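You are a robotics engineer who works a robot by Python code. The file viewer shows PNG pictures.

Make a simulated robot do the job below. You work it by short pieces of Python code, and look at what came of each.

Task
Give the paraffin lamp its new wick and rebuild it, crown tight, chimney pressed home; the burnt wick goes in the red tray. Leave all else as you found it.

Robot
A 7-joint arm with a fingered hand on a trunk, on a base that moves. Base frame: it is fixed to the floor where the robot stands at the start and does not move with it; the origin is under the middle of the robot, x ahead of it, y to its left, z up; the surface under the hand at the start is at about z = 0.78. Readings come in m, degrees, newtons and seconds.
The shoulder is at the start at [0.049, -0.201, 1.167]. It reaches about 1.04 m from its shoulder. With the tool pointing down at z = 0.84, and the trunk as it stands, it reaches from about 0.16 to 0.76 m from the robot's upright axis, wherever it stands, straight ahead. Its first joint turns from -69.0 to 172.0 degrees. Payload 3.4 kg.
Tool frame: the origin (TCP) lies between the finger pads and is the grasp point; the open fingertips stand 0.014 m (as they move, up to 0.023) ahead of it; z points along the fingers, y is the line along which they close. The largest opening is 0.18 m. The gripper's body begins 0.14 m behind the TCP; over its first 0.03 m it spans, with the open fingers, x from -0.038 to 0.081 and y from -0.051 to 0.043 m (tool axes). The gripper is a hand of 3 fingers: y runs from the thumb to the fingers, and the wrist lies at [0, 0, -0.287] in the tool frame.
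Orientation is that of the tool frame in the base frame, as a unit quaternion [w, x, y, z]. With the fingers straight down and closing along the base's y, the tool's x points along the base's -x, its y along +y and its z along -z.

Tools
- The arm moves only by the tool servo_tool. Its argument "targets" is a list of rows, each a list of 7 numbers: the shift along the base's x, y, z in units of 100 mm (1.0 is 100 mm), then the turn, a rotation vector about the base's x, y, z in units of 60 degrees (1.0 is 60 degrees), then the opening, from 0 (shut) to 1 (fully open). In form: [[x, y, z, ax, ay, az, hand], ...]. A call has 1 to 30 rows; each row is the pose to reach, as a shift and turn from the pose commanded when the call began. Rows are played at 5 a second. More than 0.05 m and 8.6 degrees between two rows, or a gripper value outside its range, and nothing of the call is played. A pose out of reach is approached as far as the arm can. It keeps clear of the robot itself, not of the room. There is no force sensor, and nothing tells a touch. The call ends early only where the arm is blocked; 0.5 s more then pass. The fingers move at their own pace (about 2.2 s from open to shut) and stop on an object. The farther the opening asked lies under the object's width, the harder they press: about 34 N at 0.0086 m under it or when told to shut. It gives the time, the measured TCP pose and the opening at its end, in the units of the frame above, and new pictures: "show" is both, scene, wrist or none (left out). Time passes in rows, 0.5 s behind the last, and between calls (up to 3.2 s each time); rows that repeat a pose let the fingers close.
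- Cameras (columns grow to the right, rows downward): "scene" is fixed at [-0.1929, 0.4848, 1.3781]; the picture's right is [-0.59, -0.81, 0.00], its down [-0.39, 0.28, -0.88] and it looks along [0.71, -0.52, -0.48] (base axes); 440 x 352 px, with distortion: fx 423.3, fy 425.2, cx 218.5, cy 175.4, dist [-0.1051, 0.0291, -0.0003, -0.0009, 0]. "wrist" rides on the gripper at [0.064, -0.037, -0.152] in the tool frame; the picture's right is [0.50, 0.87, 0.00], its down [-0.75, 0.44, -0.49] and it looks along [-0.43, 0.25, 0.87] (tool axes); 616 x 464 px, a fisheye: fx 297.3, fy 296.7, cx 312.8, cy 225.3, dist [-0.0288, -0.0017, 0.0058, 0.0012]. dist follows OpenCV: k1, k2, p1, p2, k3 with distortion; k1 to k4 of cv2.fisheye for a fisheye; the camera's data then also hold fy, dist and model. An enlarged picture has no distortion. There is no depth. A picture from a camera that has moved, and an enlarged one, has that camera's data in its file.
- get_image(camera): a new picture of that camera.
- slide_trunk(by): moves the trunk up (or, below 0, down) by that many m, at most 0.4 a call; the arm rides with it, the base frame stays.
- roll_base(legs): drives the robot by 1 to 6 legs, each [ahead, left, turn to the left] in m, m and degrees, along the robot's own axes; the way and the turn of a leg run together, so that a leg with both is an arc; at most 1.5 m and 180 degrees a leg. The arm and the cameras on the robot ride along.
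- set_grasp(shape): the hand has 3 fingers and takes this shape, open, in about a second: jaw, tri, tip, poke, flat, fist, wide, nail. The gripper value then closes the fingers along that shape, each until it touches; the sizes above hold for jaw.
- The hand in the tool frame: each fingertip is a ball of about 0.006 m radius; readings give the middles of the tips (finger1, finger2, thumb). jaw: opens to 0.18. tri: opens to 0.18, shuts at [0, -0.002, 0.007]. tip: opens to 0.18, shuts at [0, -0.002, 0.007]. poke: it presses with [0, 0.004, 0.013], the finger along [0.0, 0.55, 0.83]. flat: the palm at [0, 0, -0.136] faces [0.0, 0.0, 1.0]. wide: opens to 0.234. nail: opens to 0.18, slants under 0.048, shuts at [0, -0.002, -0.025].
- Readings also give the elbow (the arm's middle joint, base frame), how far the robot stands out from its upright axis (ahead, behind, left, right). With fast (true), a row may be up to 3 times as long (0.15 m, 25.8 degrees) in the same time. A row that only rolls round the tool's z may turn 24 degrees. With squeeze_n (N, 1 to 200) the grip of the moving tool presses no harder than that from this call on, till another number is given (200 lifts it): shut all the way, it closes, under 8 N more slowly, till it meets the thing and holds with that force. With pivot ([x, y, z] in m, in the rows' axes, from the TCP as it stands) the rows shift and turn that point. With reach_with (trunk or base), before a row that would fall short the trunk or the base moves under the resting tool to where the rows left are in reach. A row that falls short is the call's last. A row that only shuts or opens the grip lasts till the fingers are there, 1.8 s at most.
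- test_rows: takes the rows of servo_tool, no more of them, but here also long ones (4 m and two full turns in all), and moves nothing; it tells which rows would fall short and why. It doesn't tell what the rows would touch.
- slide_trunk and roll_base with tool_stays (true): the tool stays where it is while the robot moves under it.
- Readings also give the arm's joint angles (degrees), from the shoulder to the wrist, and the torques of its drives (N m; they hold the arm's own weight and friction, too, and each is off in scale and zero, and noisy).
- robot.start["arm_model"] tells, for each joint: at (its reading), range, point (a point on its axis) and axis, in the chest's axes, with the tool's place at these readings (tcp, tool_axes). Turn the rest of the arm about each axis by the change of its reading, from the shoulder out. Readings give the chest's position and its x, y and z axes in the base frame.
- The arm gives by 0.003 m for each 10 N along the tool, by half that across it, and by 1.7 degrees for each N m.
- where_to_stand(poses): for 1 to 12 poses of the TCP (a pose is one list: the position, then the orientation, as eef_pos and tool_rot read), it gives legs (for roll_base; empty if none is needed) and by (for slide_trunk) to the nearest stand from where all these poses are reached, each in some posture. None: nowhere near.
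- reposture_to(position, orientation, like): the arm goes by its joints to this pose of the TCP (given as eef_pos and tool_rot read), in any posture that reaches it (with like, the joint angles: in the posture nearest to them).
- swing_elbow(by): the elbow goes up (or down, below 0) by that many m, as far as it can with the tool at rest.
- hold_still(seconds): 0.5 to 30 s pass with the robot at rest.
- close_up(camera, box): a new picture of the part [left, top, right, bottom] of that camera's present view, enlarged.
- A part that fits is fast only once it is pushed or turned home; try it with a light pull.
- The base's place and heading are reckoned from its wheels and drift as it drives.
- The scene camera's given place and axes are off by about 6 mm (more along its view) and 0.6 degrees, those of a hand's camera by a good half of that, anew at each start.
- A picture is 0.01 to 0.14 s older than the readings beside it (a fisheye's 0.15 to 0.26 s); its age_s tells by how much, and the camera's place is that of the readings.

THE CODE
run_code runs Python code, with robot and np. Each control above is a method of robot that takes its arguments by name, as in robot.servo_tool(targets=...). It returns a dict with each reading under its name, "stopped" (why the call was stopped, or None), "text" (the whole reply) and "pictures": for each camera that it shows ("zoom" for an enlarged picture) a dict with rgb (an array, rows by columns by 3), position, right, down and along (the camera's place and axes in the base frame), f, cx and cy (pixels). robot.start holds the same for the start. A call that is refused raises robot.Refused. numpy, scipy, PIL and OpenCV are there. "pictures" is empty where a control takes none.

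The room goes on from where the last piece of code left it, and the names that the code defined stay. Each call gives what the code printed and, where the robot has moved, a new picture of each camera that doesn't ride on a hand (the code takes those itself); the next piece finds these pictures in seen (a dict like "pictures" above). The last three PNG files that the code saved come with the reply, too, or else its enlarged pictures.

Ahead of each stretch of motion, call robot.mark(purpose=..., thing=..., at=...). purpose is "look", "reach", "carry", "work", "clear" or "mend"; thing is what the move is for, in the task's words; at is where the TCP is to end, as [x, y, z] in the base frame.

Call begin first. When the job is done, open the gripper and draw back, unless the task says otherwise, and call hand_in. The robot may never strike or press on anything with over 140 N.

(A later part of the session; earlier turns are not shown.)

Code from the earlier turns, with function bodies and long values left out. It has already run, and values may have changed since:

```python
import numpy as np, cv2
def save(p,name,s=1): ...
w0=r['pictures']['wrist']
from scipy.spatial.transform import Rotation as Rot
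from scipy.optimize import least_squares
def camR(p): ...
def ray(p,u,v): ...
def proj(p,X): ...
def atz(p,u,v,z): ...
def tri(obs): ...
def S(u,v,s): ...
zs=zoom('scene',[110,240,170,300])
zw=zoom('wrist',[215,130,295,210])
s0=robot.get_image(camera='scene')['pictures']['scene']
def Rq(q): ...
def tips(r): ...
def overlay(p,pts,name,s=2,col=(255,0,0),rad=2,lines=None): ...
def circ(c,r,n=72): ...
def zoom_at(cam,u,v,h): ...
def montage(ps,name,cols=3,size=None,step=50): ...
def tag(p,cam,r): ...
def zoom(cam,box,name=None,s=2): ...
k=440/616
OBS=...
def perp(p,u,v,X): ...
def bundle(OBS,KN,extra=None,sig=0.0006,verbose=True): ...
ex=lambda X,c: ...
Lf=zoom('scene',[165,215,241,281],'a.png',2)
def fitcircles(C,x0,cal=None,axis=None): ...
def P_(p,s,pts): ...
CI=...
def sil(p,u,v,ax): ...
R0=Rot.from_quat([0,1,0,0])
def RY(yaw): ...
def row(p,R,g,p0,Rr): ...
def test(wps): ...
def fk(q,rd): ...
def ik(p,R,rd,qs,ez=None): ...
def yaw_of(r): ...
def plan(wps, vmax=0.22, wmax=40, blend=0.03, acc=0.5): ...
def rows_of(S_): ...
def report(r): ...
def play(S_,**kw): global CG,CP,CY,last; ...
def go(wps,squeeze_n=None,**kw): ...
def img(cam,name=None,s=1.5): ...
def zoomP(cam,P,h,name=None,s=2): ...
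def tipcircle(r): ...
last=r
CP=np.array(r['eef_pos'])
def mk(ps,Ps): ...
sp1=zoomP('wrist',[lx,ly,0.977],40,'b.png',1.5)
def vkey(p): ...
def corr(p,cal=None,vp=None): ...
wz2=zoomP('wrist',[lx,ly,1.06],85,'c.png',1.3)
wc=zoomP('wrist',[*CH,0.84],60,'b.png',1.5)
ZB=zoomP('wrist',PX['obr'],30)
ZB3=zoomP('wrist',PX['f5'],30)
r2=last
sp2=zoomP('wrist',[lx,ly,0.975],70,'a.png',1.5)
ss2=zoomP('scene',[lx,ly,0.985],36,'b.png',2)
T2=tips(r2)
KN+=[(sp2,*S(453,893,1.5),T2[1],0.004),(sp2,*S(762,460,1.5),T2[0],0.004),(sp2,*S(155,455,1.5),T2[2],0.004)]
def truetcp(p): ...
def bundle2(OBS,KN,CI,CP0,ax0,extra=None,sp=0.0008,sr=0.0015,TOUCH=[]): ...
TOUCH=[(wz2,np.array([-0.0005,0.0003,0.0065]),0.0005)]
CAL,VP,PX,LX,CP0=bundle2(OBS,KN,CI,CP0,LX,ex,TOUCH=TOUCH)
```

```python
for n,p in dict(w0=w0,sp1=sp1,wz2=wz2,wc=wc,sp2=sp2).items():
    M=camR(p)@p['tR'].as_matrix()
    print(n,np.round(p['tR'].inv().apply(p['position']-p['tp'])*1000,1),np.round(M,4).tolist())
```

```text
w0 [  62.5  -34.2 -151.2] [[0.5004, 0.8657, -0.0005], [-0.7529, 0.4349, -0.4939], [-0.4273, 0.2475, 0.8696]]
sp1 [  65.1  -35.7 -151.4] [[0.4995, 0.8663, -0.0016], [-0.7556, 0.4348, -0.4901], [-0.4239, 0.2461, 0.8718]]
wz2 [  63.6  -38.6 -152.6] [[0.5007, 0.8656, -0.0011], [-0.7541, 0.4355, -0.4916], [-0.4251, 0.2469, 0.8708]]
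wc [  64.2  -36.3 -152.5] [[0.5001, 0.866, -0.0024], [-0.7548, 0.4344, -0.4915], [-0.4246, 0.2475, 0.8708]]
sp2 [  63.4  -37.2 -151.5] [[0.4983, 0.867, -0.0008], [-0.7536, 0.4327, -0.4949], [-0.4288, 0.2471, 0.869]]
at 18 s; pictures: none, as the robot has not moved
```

```python
OFF=np.array([0.0641,-0.037,-0.152]); Mn=np.array([[0.5,0.866,0],[-0.7542,0.4354,-0.4917],[-0.4258,0.2458,0.8708]]); Mn=Rot.from_matrix(Mn).as_matrix()
def toolpose(p):
    R=Rot.from_matrix(camR(p).T@Mn); return np.array(p['position'])-R.apply(OFF),R
allp={id(o[0]):o[0] for n in OBS for o in OBS[n]}; allp.update({id(o[0]):o[0] for o in KN}); allp.update({id(o[0]):o[0] for n in CI for o in CI[n]})
mp={}
for p in allp.values():
    if p['cam']=='wrist': mp[vkey(p)]=toolpose(p)
KN2=[]
for p,u,v,P,s_ in KN:
    tp,R=mp[vkey(p)]; KN2.append((p,u,v,tp+R.apply(p['tR'].inv().apply(P-p['tp'])),s_))
for k_,v in mp.items(): print(np.array(k_),np.round(v[0],4),np.round(np.degrees((v[1]*R0.inv()).as_rotvec()),2))
for p in allp.values():
    if vkey(p) in mp: p['tp'],p['tR']=mp[vkey(p)]
KN=KN2; VP={}
def tag(p,cam,r):
    p['cam']=cam
    p['tp'],p['tR']=toolpose(p) if cam=='wrist' else pose()
    return p
_pc={}
def pose():
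    t=last['time']
    if t not in _pc: _pc[t]=toolpose(robot.get_image(camera='wrist')['pictures']['wrist'])
    return _pc[t]
def tips(r):
    tp,R=pose(); return tp+R.apply(np.array(r['fingertips']))
CAL,VP,PX,LX,CP0=bundle2(OBS,KN,CI,CP0,LX,ex,sp=0.0005,sr=0.001)
print('tcp',truetcp(sp2),'cmd',CP,'wick',PX['wick'],'chimney grasp',truetcp(wz2))
```

```text
[0.304  0.2805 1.1377] [0.3059 0.2836 1.1371] [-0.02  0.    0.03]
[ 0.4079 -0.2086  0.9479] [ 0.4069 -0.2084  0.9484] [-0.06  0.13 60.  ]
[0.3931 0.1115 1.1438] [0.3912 0.111  1.143 ] [-0.17  0.14 59.97]
[0.3907 0.1132 1.0133] [0.3913 0.1143 1.013 ] [-3.000e-02  5.000e-02  5.989e+01]
[0.3897 0.1137 1.0884] [0.3911 0.1133 1.089 ] [-9.000e-02  6.000e-02  6.004e+01]
cost 41.2 cal [ 2.8 -2.8  4.6  6.5  3.3 -7.7  5.4 -4.6  1.8 -3.3  0.5  3.  -0.3  2.1]
views [[-0.4  0.7 -0.6 -0.2 -0.1  0.2]
 [ 0.1 -0.   0.   0.   0.4  0.1]
 [ 1.4 -0.5  0.1  0.9 -0.4 -0.6]
 [-0.   0.3  0.2 -0.7  0.3  0.4]
 [-0.3 -0.  -0.1  0.1 -0.2 -0.1]]
axis [0.3923 0.1143]
footbot [0.7978 0.0584] rms 0.4
crownbot [0.9103 0.0248] rms 1.3
crowntop [0.9597 0.0303] rms 0.8
sprtop [0.9826 0.0152] rms 0.5
chimtop [1.1138 0.021 ] rms 0.8
chimin [1.114 0.018] rms 1.3
known [0.9 1.1 0.4 2.  1.  1.5 0.7 0.4 0.9 1.  0.3 0.6 0.5 1.9 0.4] pts max 1.3 touch []
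tcp [0.39060827 0.11461587 1.0133975 ] cmd [0.3932 0.1132 1.012 ] wick [0.43506745 0.24463657 0.82354504] chimney grasp [0.39116716 0.11369948 1.08902054]
at 18 s; pictures: none, as the robot has not moved
```

```python
lx,ly=0.3945,0.1133
r=go([(lx,ly,0.9835,60,0.22,0.05)])
r=play([[lx,ly,0.9835,60,0.0]],squeeze_n=12)
print(r['fingertips'],tipcircle(r)[:2],pose()[0])
g_sp=zoomP('wrist',[*LX,0.978],70,'a.png',1.2)
gs_sp=zoomP('scene',[*LX,0.975],36,'b.png',2)
```

```text
t 19.5 stop None pos [0.3933, 0.1131, 0.9836] cmd [0.3945 0.1133 0.9835] 60.0 rot [-0.12  0.   60.  ] w 0.04
 q [94.8, 12.2, -88.0, 121.4, 93.6, -91.0, -40.8] tau [20.96, -0.88, 8.93, -0.66, -0.57, -0.04, 0.37] elbow [0.4117, -0.2509, 1.2704] chest [0.0148, -0.0027, 1.2467]
t 20.7 stop None pos [0.3931, 0.1131, 0.9835] cmd [0.3945 0.1133 0.9835] 60.0 rot [-0.12  0.   60.  ] w 0.0265
 q [94.8, 12.2, -88.1, 121.4, 93.6, -91.0, -40.7] tau [21.15, -0.12, 9.41, -0.82, -0.48, -0.14, 0.34] elbow [0.4117, -0.2509, 1.2704] chest [0.0147, -0.0026, 1.2467]
[[0.0161, 0.0086, 0.0066], [-0.0176, 0.0095, 0.0062], [0.0003, -0.0171, 0.0072]] (array([-0.00095488,  0.00137829,  0.00666667]), np.float64(0.0185208546859136)) [0.39245869 0.11311737 0.98400251]
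at 21 s; pictures: scene, a.png, b.png
```

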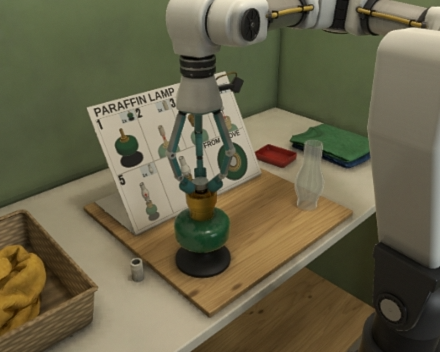

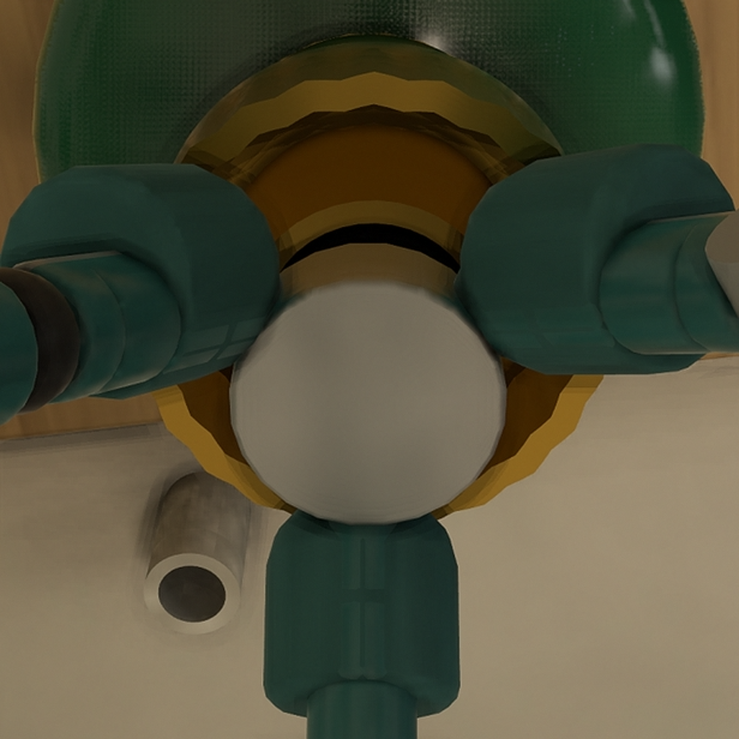

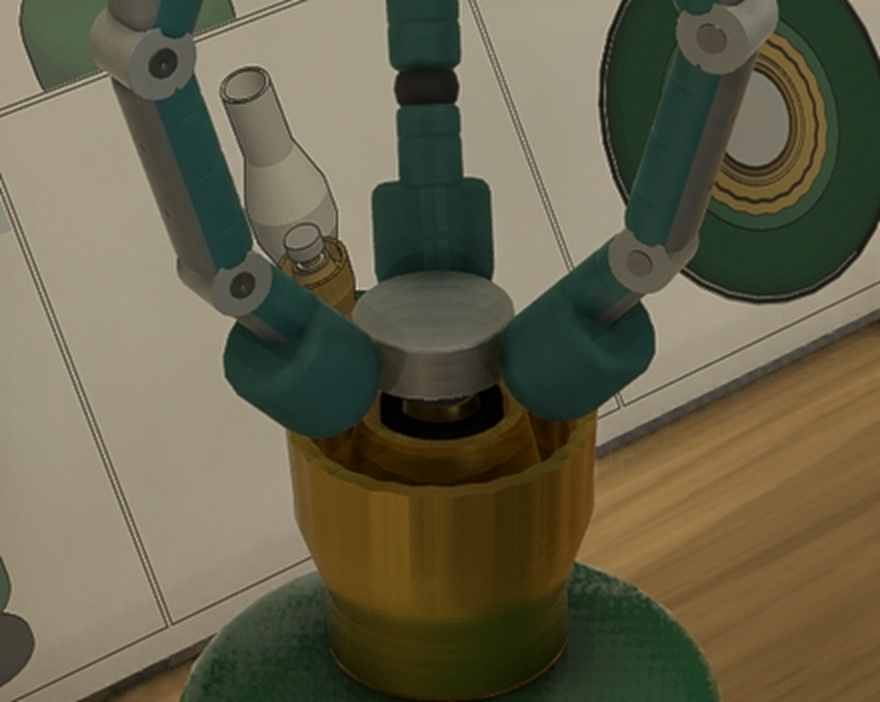

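```python
print(tri([(corr(s0),*S(243,718,2.5)),(corr(w0),*S(500,258,1.5))]),tri([(corr(s0),*S(55,525,2.5)),(corr(w0),*S(403,472,1.5))]))
WK=PX['wick']
for p,s_,pts in [(sp2,1.5,[(193,811),(300,811)]),(sp2,1.5,[(208,811),(284,811)]),(zw,1.5,[(434,530),(589,536)]),(zw,1.5,[(457,531),(565,535)])]:
    a,b=[atz(corr(p),*S(u,v,s_),WK[2]) for u,v in pts]; print(np.linalg.norm(a-b),(a+b)/2)
x=fitcircles({'b':P_(zs,2,[(349,450),(370,477),(415,486),(462,472),(487,435)])},[*WK[:2],0.783,0.0117],axis=WK[:2])
```

```text
(array([0.35878379, 0.34580593, 0.87028309]), [np.float64(0.003634170583566922), np.float64(0.00363417058356678)]) (array([0.68622219, 0.39294876, 0.86626127]), [np.float64(0.0039217073839682), np.float64(0.003921707383968157)])
0.02330366343271876 [0.43515602 0.24470518 0.82354504]
0.01655219919287574 [0.43526371 0.24470519 0.82354504]
0.024070574966212784 [0.43454473 0.24491834 0.82354504]
0.016773434154988304 [0.43458467 0.2448491  0.82354504]
axis [0.4351 0.2446] rms 0.1935194790264408
b [0.7822 0.012 ]
at 21 s; pictures: none, as the robot has not moved
```

```python
wx,wy=0.4370,0.2438
robot.mark(purpose='carry',thing='flame spreader',at=[wx,wy,0.835])
r=go([(lx,ly,1.005,60,0,0.04),(lx,ly,1.06,60,0,0.09),(wx,wy,1.04,60,0,0.18),(wx,wy,0.885,60,0,0.15)],blend=0.02)
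print(r['fingertips'],tipcircle(r)[:2],pose()[0])
a1=zoomP('wrist',[wx,wy,0.85],60,'a.png',1.4)
b1=zoomP('scene',[wx,wy,0.845],36,'b.png',2)
Lc5=zoomP('scene',[*LX,0.95],28,'c.png',2)
```

```text
t 24.7 stop None pos [0.4339, 0.2455, 0.8858] cmd [0.437  0.2438 0.885 ] 60.0 rot [ 0.    0.12 60.  ] w 0.0275
 q [87.4, -7.6, -97.3, 93.6, 85.1, -83.7, -48.2] tau [22.64, -1.18, 9.7, -0.32, -0.49, -0.18, 0.31] elbow [0.4074, -0.1208, 1.2178] chest [0.0148, -0.0009, 1.2507]
[[0.0148, 0.0084, 0.0073], [-0.0177, 0.0118, 0.0072], [0.0006, -0.0174, 0.0051]] (array([-0.00239606,  0.00105675,  0.00653333]), np.float64(0.018698340629596365)) [0.43379972 0.24612488 0.88530619]
at 25 s; pictures: scene, a.png, b.png, c.png
```

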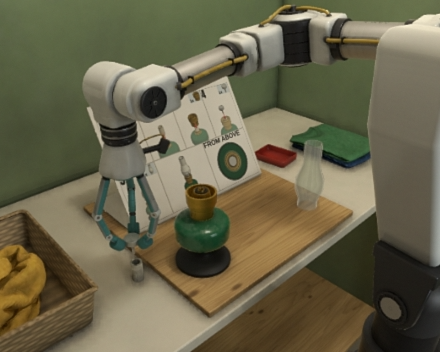

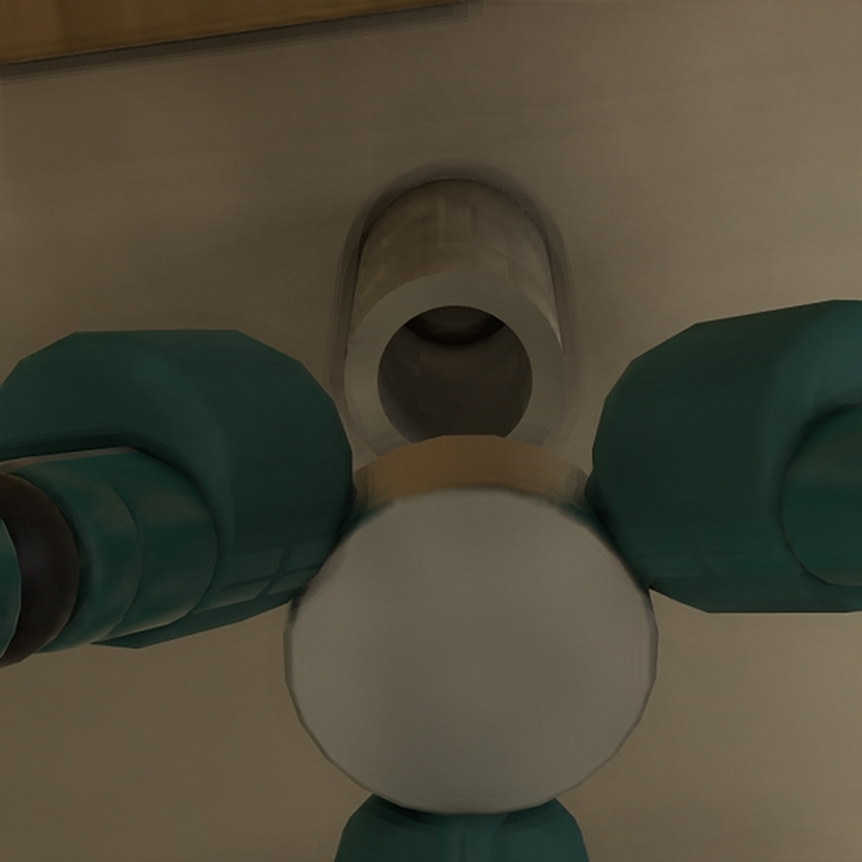

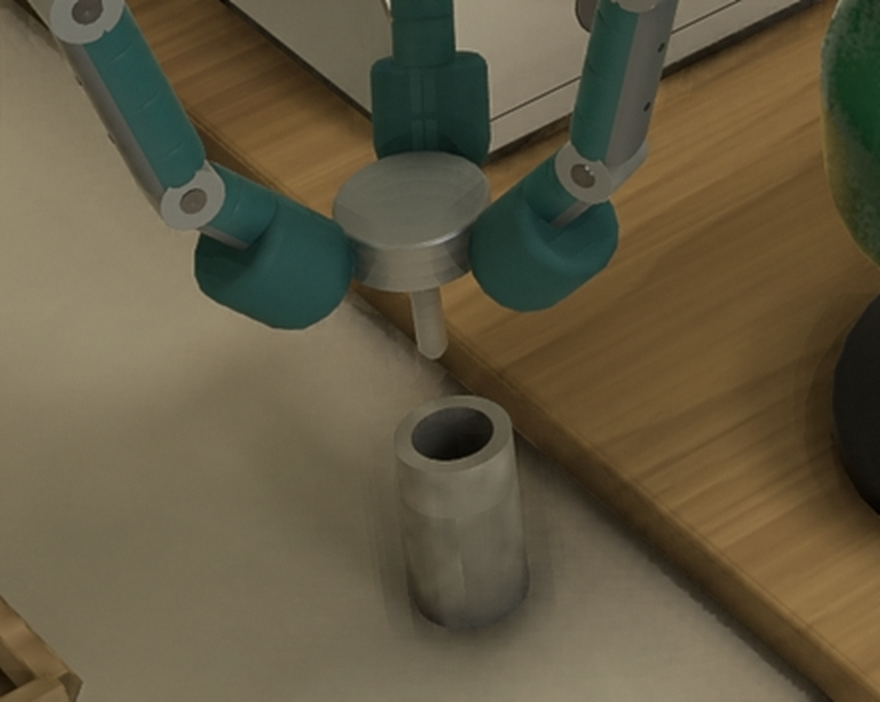

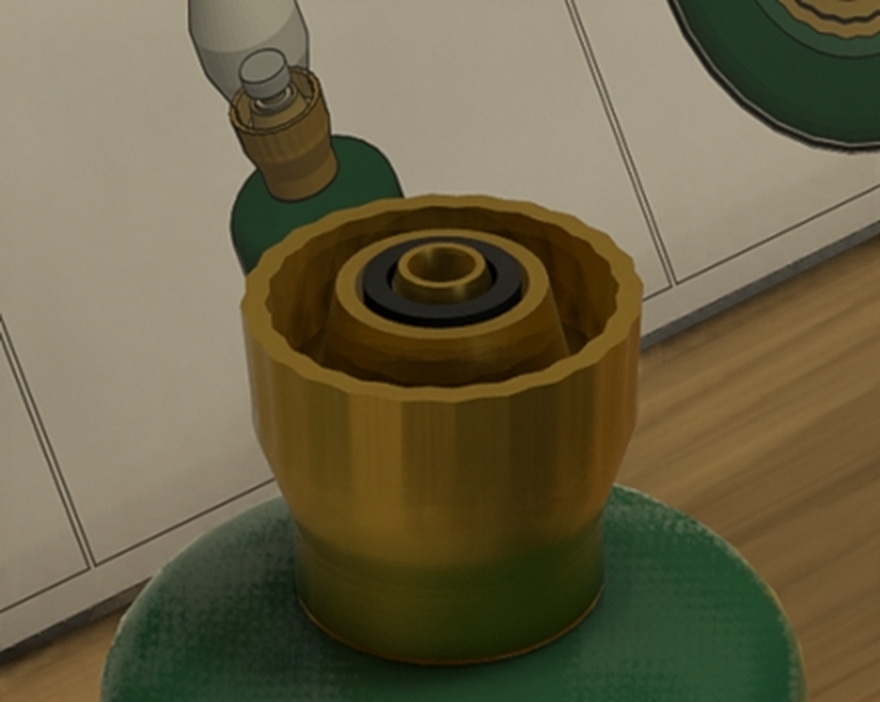

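```python
hd=tri([(corr(a1),*S(472,651,1.4)),(corr(b1),*S(412,200,2))]); wk=tri([(corr(a1),*S(455,378,1.4)),(corr(b1),*S(453,433,2))])
print('head',hd,'wick',wk)
print('head by z',atz(corr(a1),*S(472,651,1.4),0.8845),'wick by z',atz(corr(a1),*S(455,378,1.4),0.8235))
print('pin tip',sil(b1,*S(432,347,2),hd[0][:2]),'pin up',sil(b1,*S(426,295,2),hd[0][:2]),'head',sil(b1,*S(412,200,2),hd[0][:2]))
for n,uv in dict(tubeL=(397,266),tubeR=(486,265),tubeinL=(408,266),tubeinR=(476,265),wickL=(363,278),wickR=(522,277),coneinL=(357,283),coneinR=(529,280),coneL=(335,284),coneR=(548,282),galL=(265,298),galR=(617,292)).items(): print(n,sil(Lc5,*S(*uv,2),LX))
```

```text
head (array([0.43325086, 0.2476147 , 0.88560049]), [np.float64(7.731262125315306e-05), np.float64(7.731262125309508e-05)]) wick (array([0.43458835, 0.24467776, 0.82434872]), [np.float64(5.55401852661258e-05), np.float64(5.55401852661369e-05)])
head by z [0.43328106 0.24822243 0.8845    ] wick by z [0.43461661 0.24500812 0.8235    ]
pin tip (np.float64(0.8489), -0.0003) pin up (np.float64(0.862), -0.0004) head (np.float64(0.8856), -0.0001)
tubeL (np.float64(0.9652), 0.0068)
tubeR (np.float64(0.965), -0.0066)
tubeinL (np.float64(0.9652), 0.0051)
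tubeinR (np.float64(0.965), -0.0051)
wickL (np.float64(0.9634), 0.0119)
wickR (np.float64(0.9628), -0.012)
coneinL (np.float64(0.9626), 0.0128)
coneinR (np.float64(0.9623), -0.013)
coneL (np.float64(0.9626), 0.0161)
coneR (np.float64(0.9619), -0.0159)
galL (np.float64(0.9609), 0.0267)
galR (np.float64(0.9602), -0.0262)
at 25 s; pictures: none, as the robot has not moved
```

```python
wx,wy=0.4383,0.2408
r=go([(wx,wy,0.872,60,0,0.04),(wx,wy,0.8345,60,0,0.04)],blend=0.005)
print(r['fingertips'],pose()[0])
b2=zoomP('scene',[wx,wy,0.82],30,'b.png',2)
a2=zoomP('wrist',[wx,wy,0.82],60,'a.png',1.2)
```

```text
t 26.4 stop None pos [0.4364, 0.2424, 0.8402] cmd [0.4383 0.2408 0.8345] 60.0 rot [ 0.    0.12 60.  ] w 0.0274
 q [84.1, -7.6, -101.2, 91.8, 81.8, -80.2, -49.1] tau [18.93, -1.86, 6.1, -0.46, -0.21, -0.05, 0.27] elbow [0.4034, -0.119, 1.1945] chest [0.0131, -0.0017, 1.2515]
[[0.0161, 0.0089, 0.0078], [-0.0177, 0.0118, 0.0072], [0.0006, -0.0174, 0.0051]] [0.43721299 0.24238518 0.83943566]
at 26 s; pictures: scene, b.png, a.png
```

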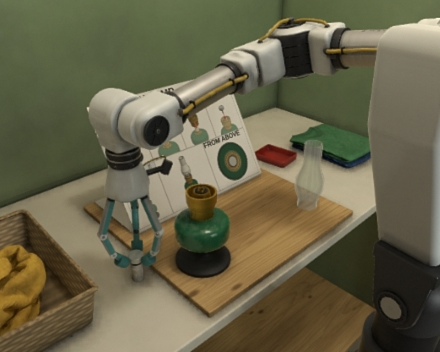

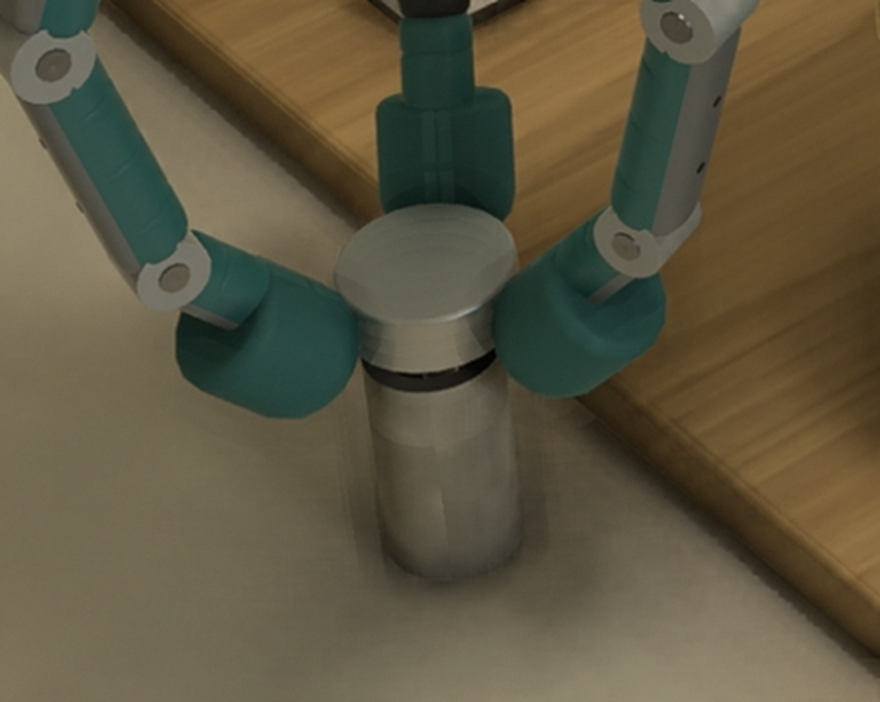

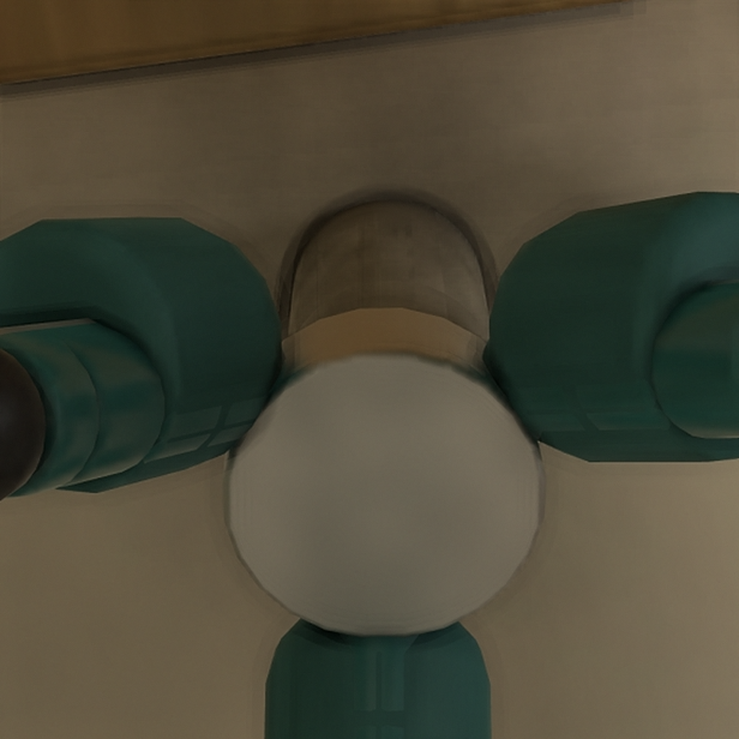

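```python
robot.mark(purpose='clear',thing='flame spreader',at=[wx,wy,0.88])
r=play([[wx,wy,0.8385,60,0.0],[wx,wy,0.8385,60,0.16],[wx,wy,0.8385,60,0.22],[wx,wy,0.8385,60,0.28]])
b3=zoomP('scene',[wx,wy,0.82],30,'b.png',2)
a3=zoomP('wrist',[wx,wy,0.82],60,'a.png',1.2)
cur=pose()
print(robot.test_rows(targets=rows_of([[wx,wy,0.93,50,0.4],[wx,wy,1.02,-30,0.4],[lx,ly,1.02,-110,0.4],[lx,ly,0.955,-110,0.4]]))['text'])
```

```text
t 28.2 stop None pos [0.4366, 0.2414, 0.8393] cmd [0.4383 0.2408 0.8385] 60.0 rot [-0.12  0.12 60.  ] w 0.0503
 q [84.1, -7.5, -101.2, 91.9, 81.8, -80.3, -49.1] tau [22.67, -2.25, 9.41, 0.37, -0.48, -0.14, 0.31] elbow [0.4031, -0.1194, 1.1934] chest [0.0133, -0.0005, 1.25]
every row is in reach
fingertips at the last pose, as now bent (base frame): [[0.417, 0.134, 0.948], [0.398, 0.083, 0.949], [0.363, 0.124, 0.948]]
at 28 s; pictures: scene, b.png, a.png
```

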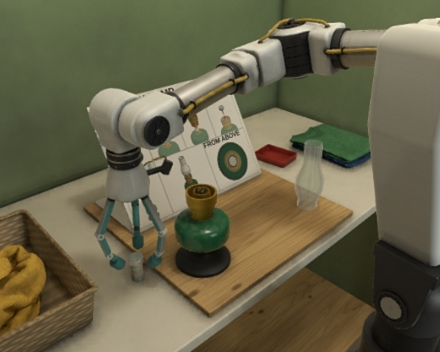

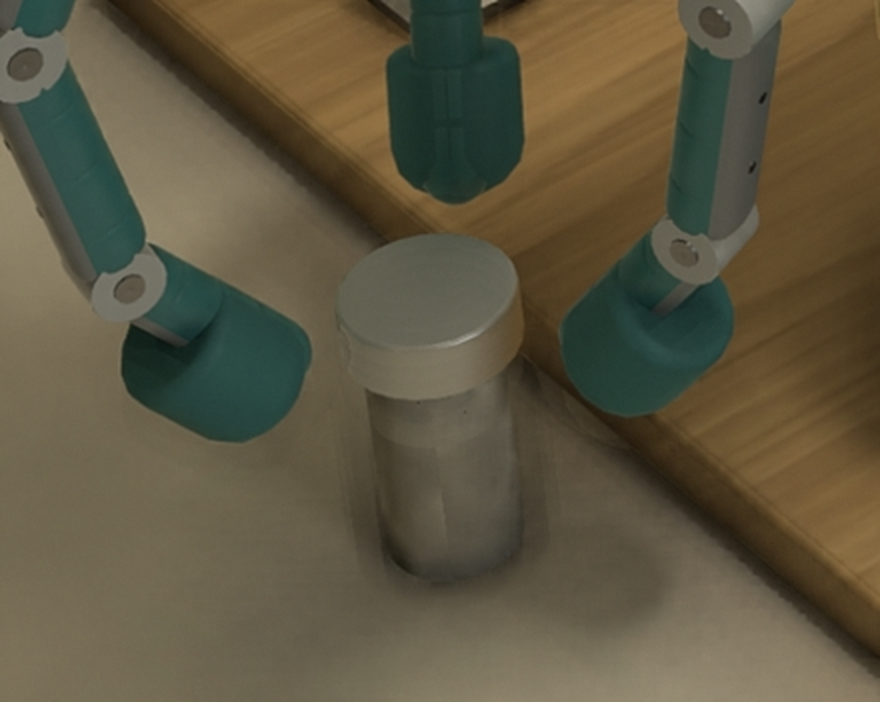

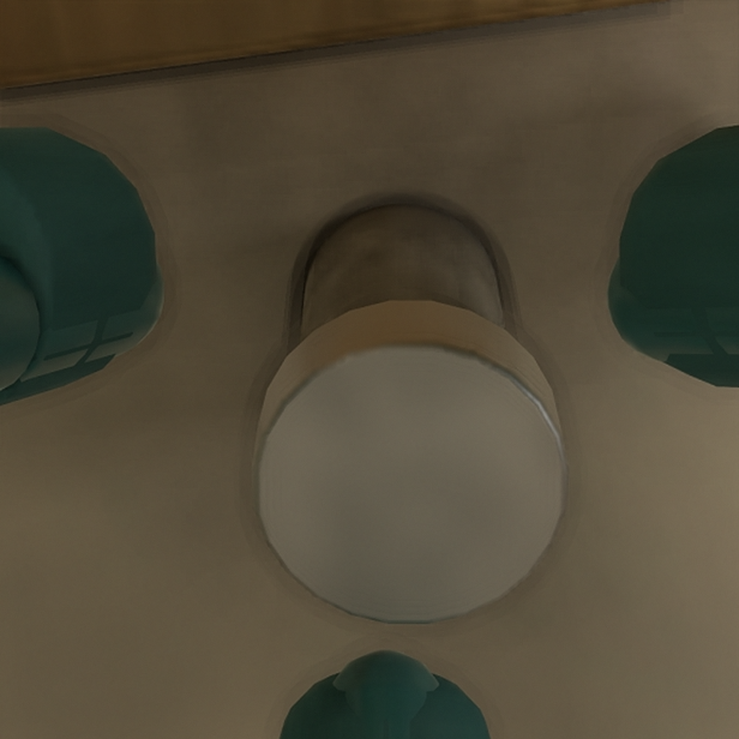

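```python
def fitdisc(obs,c0,r,fixr=True):
    R_=[ray(corr(p),u,v) for p,u,v in obs]; O=np.array([a for a,b in R_]); D=np.array([b for a,b in R_])
    def f(x):
        n=np.array([x[3],x[4],1.]); n/=np.linalg.norm(n); t=((x[:3]-O)@n)/(D@n); P=O+D*t[:,None]
        return np.r_[(np.linalg.norm(P-x[:3],axis=1)-x[5])*1000,(x[5]-r)*(3000 if fixr else 100),x[3:5]*0.5]
    s=least_squares(f,np.r_[c0,0,0,r],x_scale=[.001]*3+[.03]*2+[.001]); x=s.x
    print('centre',np.round(x[:3],4),'lean deg toward x,y',np.round(np.degrees(np.arctan(x[3:5])),1),'r',round(x[5],4),'rms',round(float(np.sqrt(np.mean(s.fun**2))),2)); return x
d3=fitdisc(P_(b3,2,[(337,305),(352,268),(400,240),(450,233),(500,248),(519,280),(502,316),(455,343),(405,349),(358,335)])+P_(a3,1.2,[(259,490),(285,403),(345,357),(412,346),(490,363),(545,415),(565,485),(545,555),(490,605),(412,623),(330,603),(280,556)]),[0.433,0.245,0.836],0.0152)
d2=fitdisc(P_(b2,2,[(335,272),(352,234),(400,208),(445,203),(495,218),(517,253),(500,290),(455,316),(405,322),(357,305)])+P_(a2,1.2,[(230,495),(255,420),(320,366),(385,354),(460,370),(520,425),(541,490),(520,565),(460,620),(385,635),(305,617),(250,565)]),[0.435,0.245,0.839],0.0152)
```

```text
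centre [0.434  0.2448 0.837 ] lean deg toward x,y [-0.4  0.1] r 0.0151 rms 0.36
centre [0.4364 0.2435 0.841 ] lean deg toward x,y [-3.2 -0.1] r 0.015 rms 0.37
at 28 s; pictures: none, as the robot has not moved
```

```python
print(pose()[0])
robot.mark(purpose='reach',thing='crown',at=[lx,ly,0.955])
r=go([(wx,wy,0.90,45,0.30,0.12),(wx,wy,1.02,-20,0.38),(lx,ly,1.02,-110,0.46),(lx,ly,0.992,-145,0.46,0.1)],wmax=42,blend=0.03)
print(pose()[0])
c1=zoomP('wrist',[*LX,0.96],62,'a.png',1.5)
cs1=zoomP('scene',[*LX,0.965],40,'b.png',2)
r_c1=last
```

```text
[0.43680375 0.24159478 0.83934291]
t 34.9 stop None pos [0.3928, 0.1145, 0.9916] cmd [0.3945 0.1133 0.992 ] -145.0 rot [  -0.3     0.15 -145.09] w 0.0814
 q [99.6, 12.2, -92.4, 120.9, 96.4, -85.5, 163.4] tau [21.81, -0.41, 9.41, -1.15, -0.48, -0.15, 0.38] elbow [0.4085, -0.2477, 1.3054] chest [0.0127, -0.0026, 1.2543]
[0.39218496 0.11424712 0.99203874]
at 35 s; pictures: scene, a.png, b.png
```

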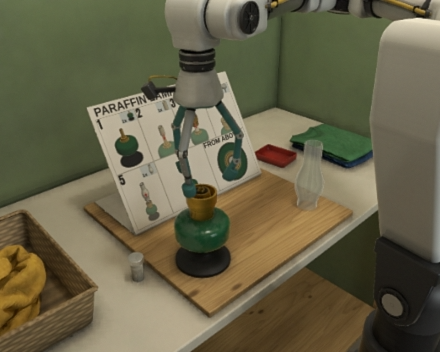

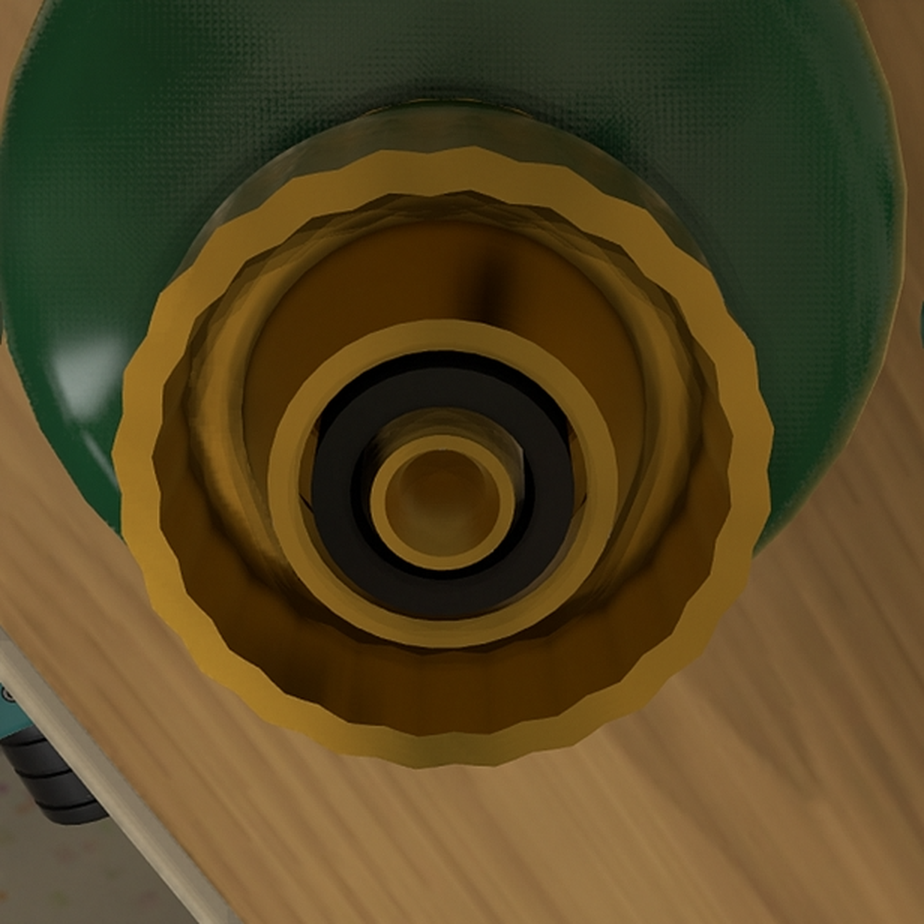

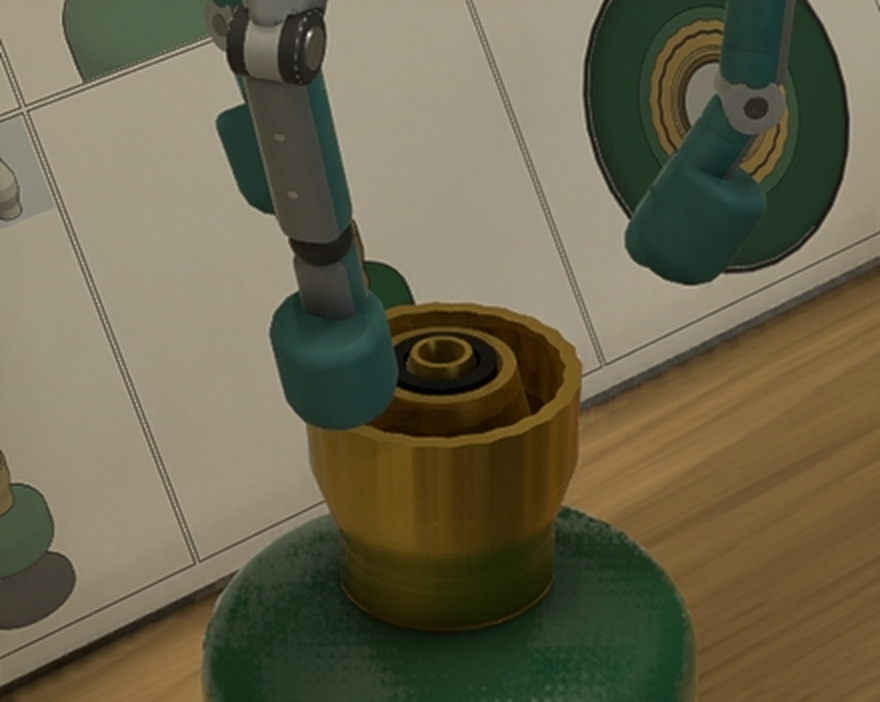

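```python
CI['tube']=P_(c1,1.5,[(370,502),(515,502),(443,434),(443,570),(392,454),(494,454),(392,550),(494,550)])+P_(Lc5,2,[(397,266),(486,265),(441,242),(441,289)])
CI['cone']=P_(c1,1.5,[(268,485),(617,485),(443,319),(443,648),(320,367),(566,367),(320,600),(566,600)])+P_(Lc5,2,[(335,284),(548,282),(441,229),(441,338)])+P_(g_sp,1.2,[(370,200),(320,210),(420,209)])
CP0['tube']=(0.965,0.0067); CP0['cone']=(0.9625,0.016)
CI['crowntop']+=P_(c1,1.5,[(472,146),(387,150),(113,455),(774,430),(415,769),(497,766),(160,295),(712,272)])
OBS['wickb']=[(a1,*S(455,378,1.4)),(b1,*S(453,433,2))]
ex2=lambda X,c: ex(X,c)+list((X['wickb']-X['wick'])/0.0001)
CAL,VP,PX,LX,CP0=bundle2(OBS,KN,CI,CP0,LX,ex2,sp=0.0005,sr=0.001)
print('tcp',truetcp(c1),'cmd',CP,'wick',PX['wick'])
LF0=zoom('scene',[165,215,241,281])
```

```text
cost 44.7 cal [ 3.2 -2.1  4.8  6.3  3.2 -7.1  5.  -4.4  1.7 -3.3  0.7  3.1 -0.3  2.2]
views [[-0.5  0.9 -0.7 -0.5 -0.2  0.3]
 [ 0.2  0.1  0.  -0.1  0.5  0.1]
 [ 1.5 -0.6  0.1  0.7 -0.2 -0.5]
 [ 0.1  0.3  0.2 -1.   0.5  0.6]
 [ 0.  -0.1  0.   0.6 -0.3 -0.2]
 [ 0.  -0.  -0.   0.   0.1  0. ]
 [-0.3  0.   0.   0.  -0.1 -0.1]
 [-0.  -0.   0.   0.1 -0.1 -0. ]]
axis [0.3917 0.1146]
footbot [0.7979 0.0583] rms 0.4
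crownbot [0.9104 0.0248] rms 1.3
crowntop [0.96   0.0305] rms 0.7
sprtop [0.9828 0.0152] rms 0.5
chimtop [1.1139 0.0209] rms 0.8
chimin [1.1142 0.018 ] rms 1.3
tube [0.9653 0.0066] rms 0.2
cone [0.9622 0.016 ] rms 0.1
known [0.7 1.4 0.7 2.4 1.  1.5 0.7 0.4 0.9 0.9 0.3 0.7 0.3 1.5 0.4] pts max 1.5 touch []
tcp [0.3927983  0.1139064  0.99183473] cmd [0.3945 0.1133 0.992 ] wick [0.43442559 0.24488026 0.82392061]
at 35 s; pictures: 158_zoom.png
```

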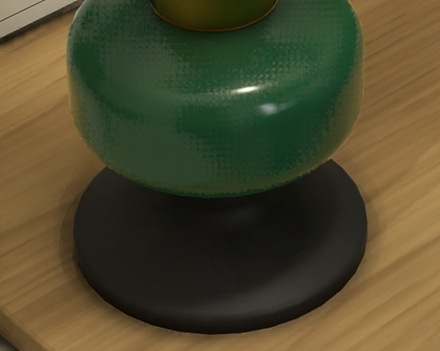

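```python
lx,ly=0.3937,0.1138
r=go([(lx,ly,0.9555,-145,0.39,0.06)])
r=play([[lx,ly,0.9555,-145,0.0]],squeeze_n=34)
print(r['fingertips'],tipcircle(r)[:2],pose()[0])
c2=zoomP('wrist',[*LX,0.96],75,'a.png',1.2); cs2=zoom('scene',[174,180,230,236])
robot.mark(purpose='work',thing='crown',at=[lx,ly,0.957])
r=go([(lx,ly,0.9562,-55,0.0)],wmax=42)
print(r['fingertips'],tipcircle(r)[:2],pose()[0])
c3=zoomP('wrist',[*LX,0.96],75,'b.png',1.2); cs3=zoom('scene',[174,180,230,236]); LF1=zoom('scene',[165,215,241,281])
montage([cs2,cs3,LF0,LF1],'c.png',cols=2,size=660)
```

```text
t 36.3 stop None pos [0.392, 0.1151, 0.9574] cmd [0.3937 0.1138 0.9555] -145.0 rot [  -0.3     0.15 -145.09] w 0.0692
 q [96.6, 11.9, -95.7, 121.2, 91.8, -83.6, 164.0] tau [20.84, -0.4, 8.99, -0.56, -0.56, -0.02, 0.36] elbow [0.41, -0.2523, 1.2836] chest [0.0127, -0.0026, 1.2543]
t 37.6 stop None pos [0.3916, 0.1154, 0.9546] cmd [0.3937 0.1138 0.9555] -145.0 rot [  -0.46   -0.15 -145.31] w 0.0544
 q [96.5, 11.8, -95.9, 121.2, 91.6, -83.5, 164.4] tau [23.34, 0.26, 9.37, -0.78, -0.59, -0.97, 0.22] elbow [0.4131, -0.2462, 1.2845] chest [0.013, -0.0019, 1.2554]
[[0.0279, 0.0179, 0.007], [-0.0288, 0.0156, 0.0068], [0.0, -0.0311, 0.0064]] (array([0.00017911, 0.00124097, 0.00673333]), np.float64(0.03234146989255687)) [0.39032324 0.11619327 0.95496419]
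t 40.6 stop None pos [0.3902, 0.1121, 0.9557] cmd [0.3937 0.1138 0.9562] -55.0 rot [  0.    -0.12 -55.18] w 0.0544
 q [96.4, 11.9, -95.4, 121.8, 91.2, -84.2, 74.7] tau [20.93, -0.69, 10.04, -0.64, -0.7, 0.71, 0.26] elbow [0.4124, -0.2509, 1.2812] chest [0.0127, -0.0034, 1.2542]
[[0.0289, 0.0165, 0.0066], [-0.0276, 0.0168, 0.0071], [0.0, -0.0311, 0.0064]] (array([0.00056759, 0.00112861, 0.0067    ]), np.float64(0.03223360633633293)) [0.38999294 0.11367364 0.95614496]
c.png tile 660 526
at 41 s; pictures: scene, a.png, b.png, c.png
```

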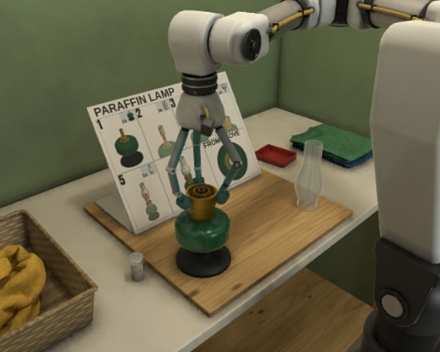

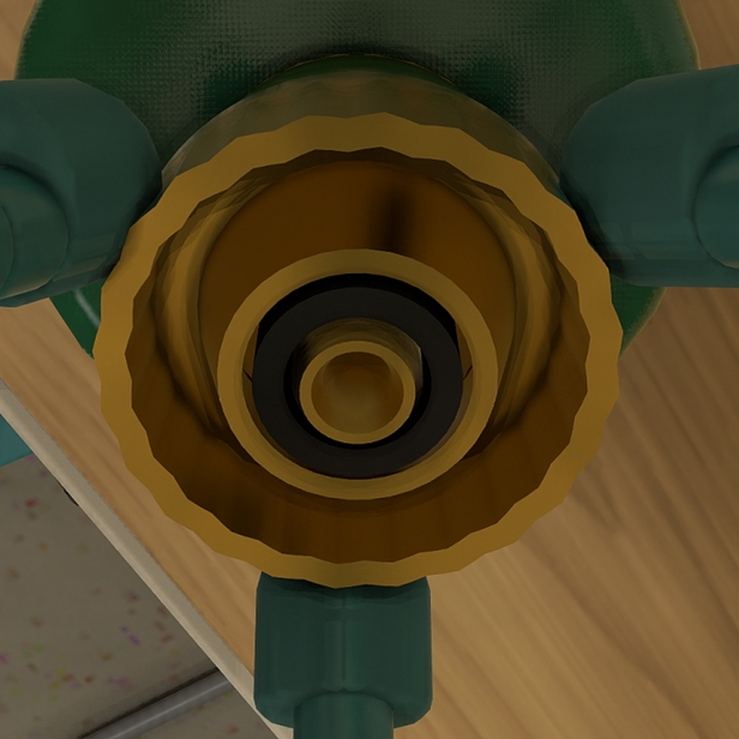

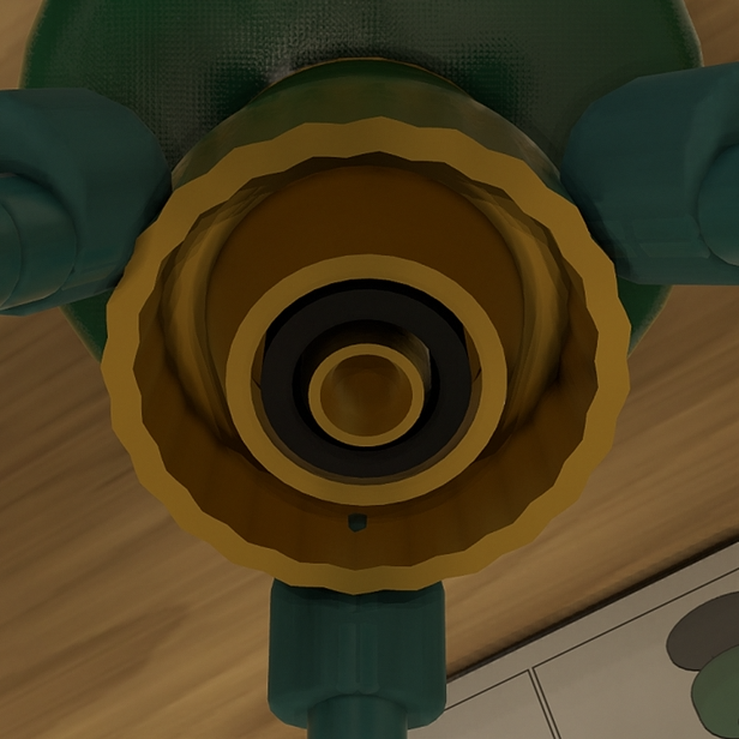

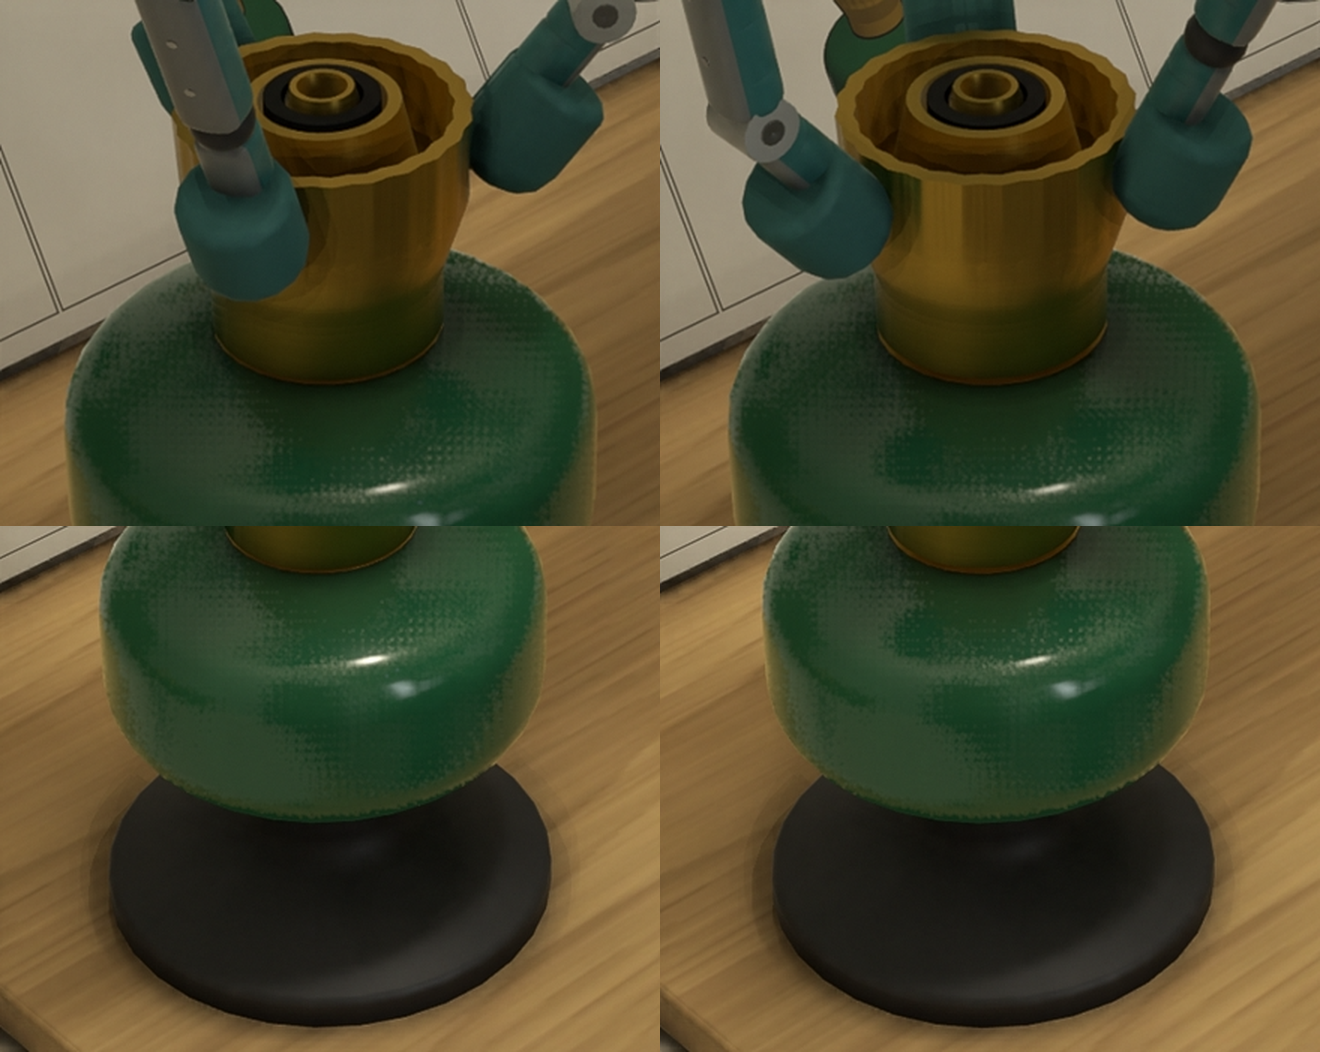

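```python
def gray(p): return cv2.cvtColor(np.asarray(p['rgb']).astype(np.uint8),cv2.COLOR_RGB2GRAY).astype(np.float32)
def shift(p,q,box,m=25):
    a=gray(p); b=gray(q); l,t,r_,bt=box; tp=a[t:bt,l:r_]
    L=max(0,l-m); T_=max(0,t-m); res=cv2.matchTemplate(b[T_:bt+m,L:r_+m],tp,cv2.TM_CCOEFF_NORMED); y,x=np.unravel_index(res.argmax(),res.shape)
    def sub(v,i): return 0 if i in(0,len(v)-1) else 0.5*(v[i-1]-v[i+1])/(v[i-1]-2*v[i]+v[i+1])
    return np.round([x+sub(res[y],x)+L-l,y+sub(res[:,x],y)+T_-t,res.max()],2)
print('foot',shift(LF0,LF1,(66,230,376,340),10),'px/mm',LF1['f']/0.88/1000)
print('foot since start',shift(Lf,LF0,(66,230,376,340),10))
print('tube',shift(cs2,cs3,(190,44,240,70),10),'cone front',shift(cs2,cs3,(200,84,250,100),10),'px/mm',cs3['f']/0.8/1000)
def intool(p,P): return p['tR'].inv().apply(P-p['tp'])
for p,uv in ((c2,(357,392)),(c3,(366,395))):
    P=atz(corr(p),*S(*uv,1.2),0.9653); print(np.round(P,4),np.round(intool(p,P)*1000,1))
def cfit(p,s,pts,r,z0):
    def f(x):
        return [(np.linalg.norm(atz(corr(p),*S(u,v,s),x[2])[:2]-x[:2])-r)*1000 for u,v in pts]
    return least_squares(f,np.r_[atz(corr(p),*S(*np.mean(pts,0),s),z0)],x_scale=0.001).x
```

```text
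foot [2.14 0.29 1.  ] px/mm 2.53625
foot since start [-0.01  0.03  1.  ]
tube [2.46 0.28 0.93] cone front [ 2.98 -1.79  0.97] px/mm 3.3182499999999995
[0.3909 0.1156 0.9653] [  0.1   0.8 -10.3]
[0.3911 0.1145 0.9653] [-0.   1.4 -9.2]
at 41 s; pictures: none, as the robot has not moved
```

```python
AX=np.array([0.3911,0.1143]); CO=np.array([0.0020,-0.0008]); ct=np.array([0.0,0.0013,0])
def onaxis(yaw,z,g=0.0,c=None):
    c=ct if c is None else c
    return [*(AX+CO-RY(yaw).apply(c)[:2]),z,yaw,g]
def screwrows(y0,y1,z0,z1,step=8.4,c=None,g=0.0):
    n=int(np.ceil(abs(y1-y0)/step)); return [onaxis(y0+(y1-y0)*i/n,z0+(z1-z0)*i/n,g,c) for i in range(1,n+1)]
r=play(screwrows(-55,65,0.9566,0.9580))
print(r['fingertips'],tipcircle(r)[:2],pose()[0])
c4=zoomP('wrist',[*LX,0.96],75,'a.png',1.2); cs4=zoom('scene',[174,180,230,236],'b.png'); LF2=zoom('scene',[165,215,241,281])
print('foot',shift(LF0,LF2,(66,230,376,340),10))
print('tube',shift(cs2,cs4,(190,44,240,70),10),'cone front',shift(cs2,cs4,(200,84,250,100),15))
```

```text
t 44.1 stop None pos [0.3928, 0.1133, 0.9583] cmd [0.3943 0.113  0.958 ] 65.0 rot [ 0.36  0.   65.09] w 0.0544
 q [95.6, 12.3, -94.5, 121.6, 91.1, -84.8, -46.0] tau [22.18, -1.34, 10.73, -0.3, -0.34, -0.1, 0.27] elbow [0.4114, -0.2549, 1.2755] chest [0.0146, -0.002, 1.2531]
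[[0.0286, 0.0162, 0.0065], [-0.0289, 0.017, 0.0074], [0.0, -0.0311, 0.0064]] (array([-0.00036127,  0.00141495,  0.00676667]), np.float64(0.03251696103243693)) [0.39271405 0.11423872 0.95572303]
foot [2.26 0.37 1.  ]
tube [2.7  0.37 0.89] cone front [ 1.36 -4.06  0.97]
at 44 s; pictures: scene, a.png, b.png
```

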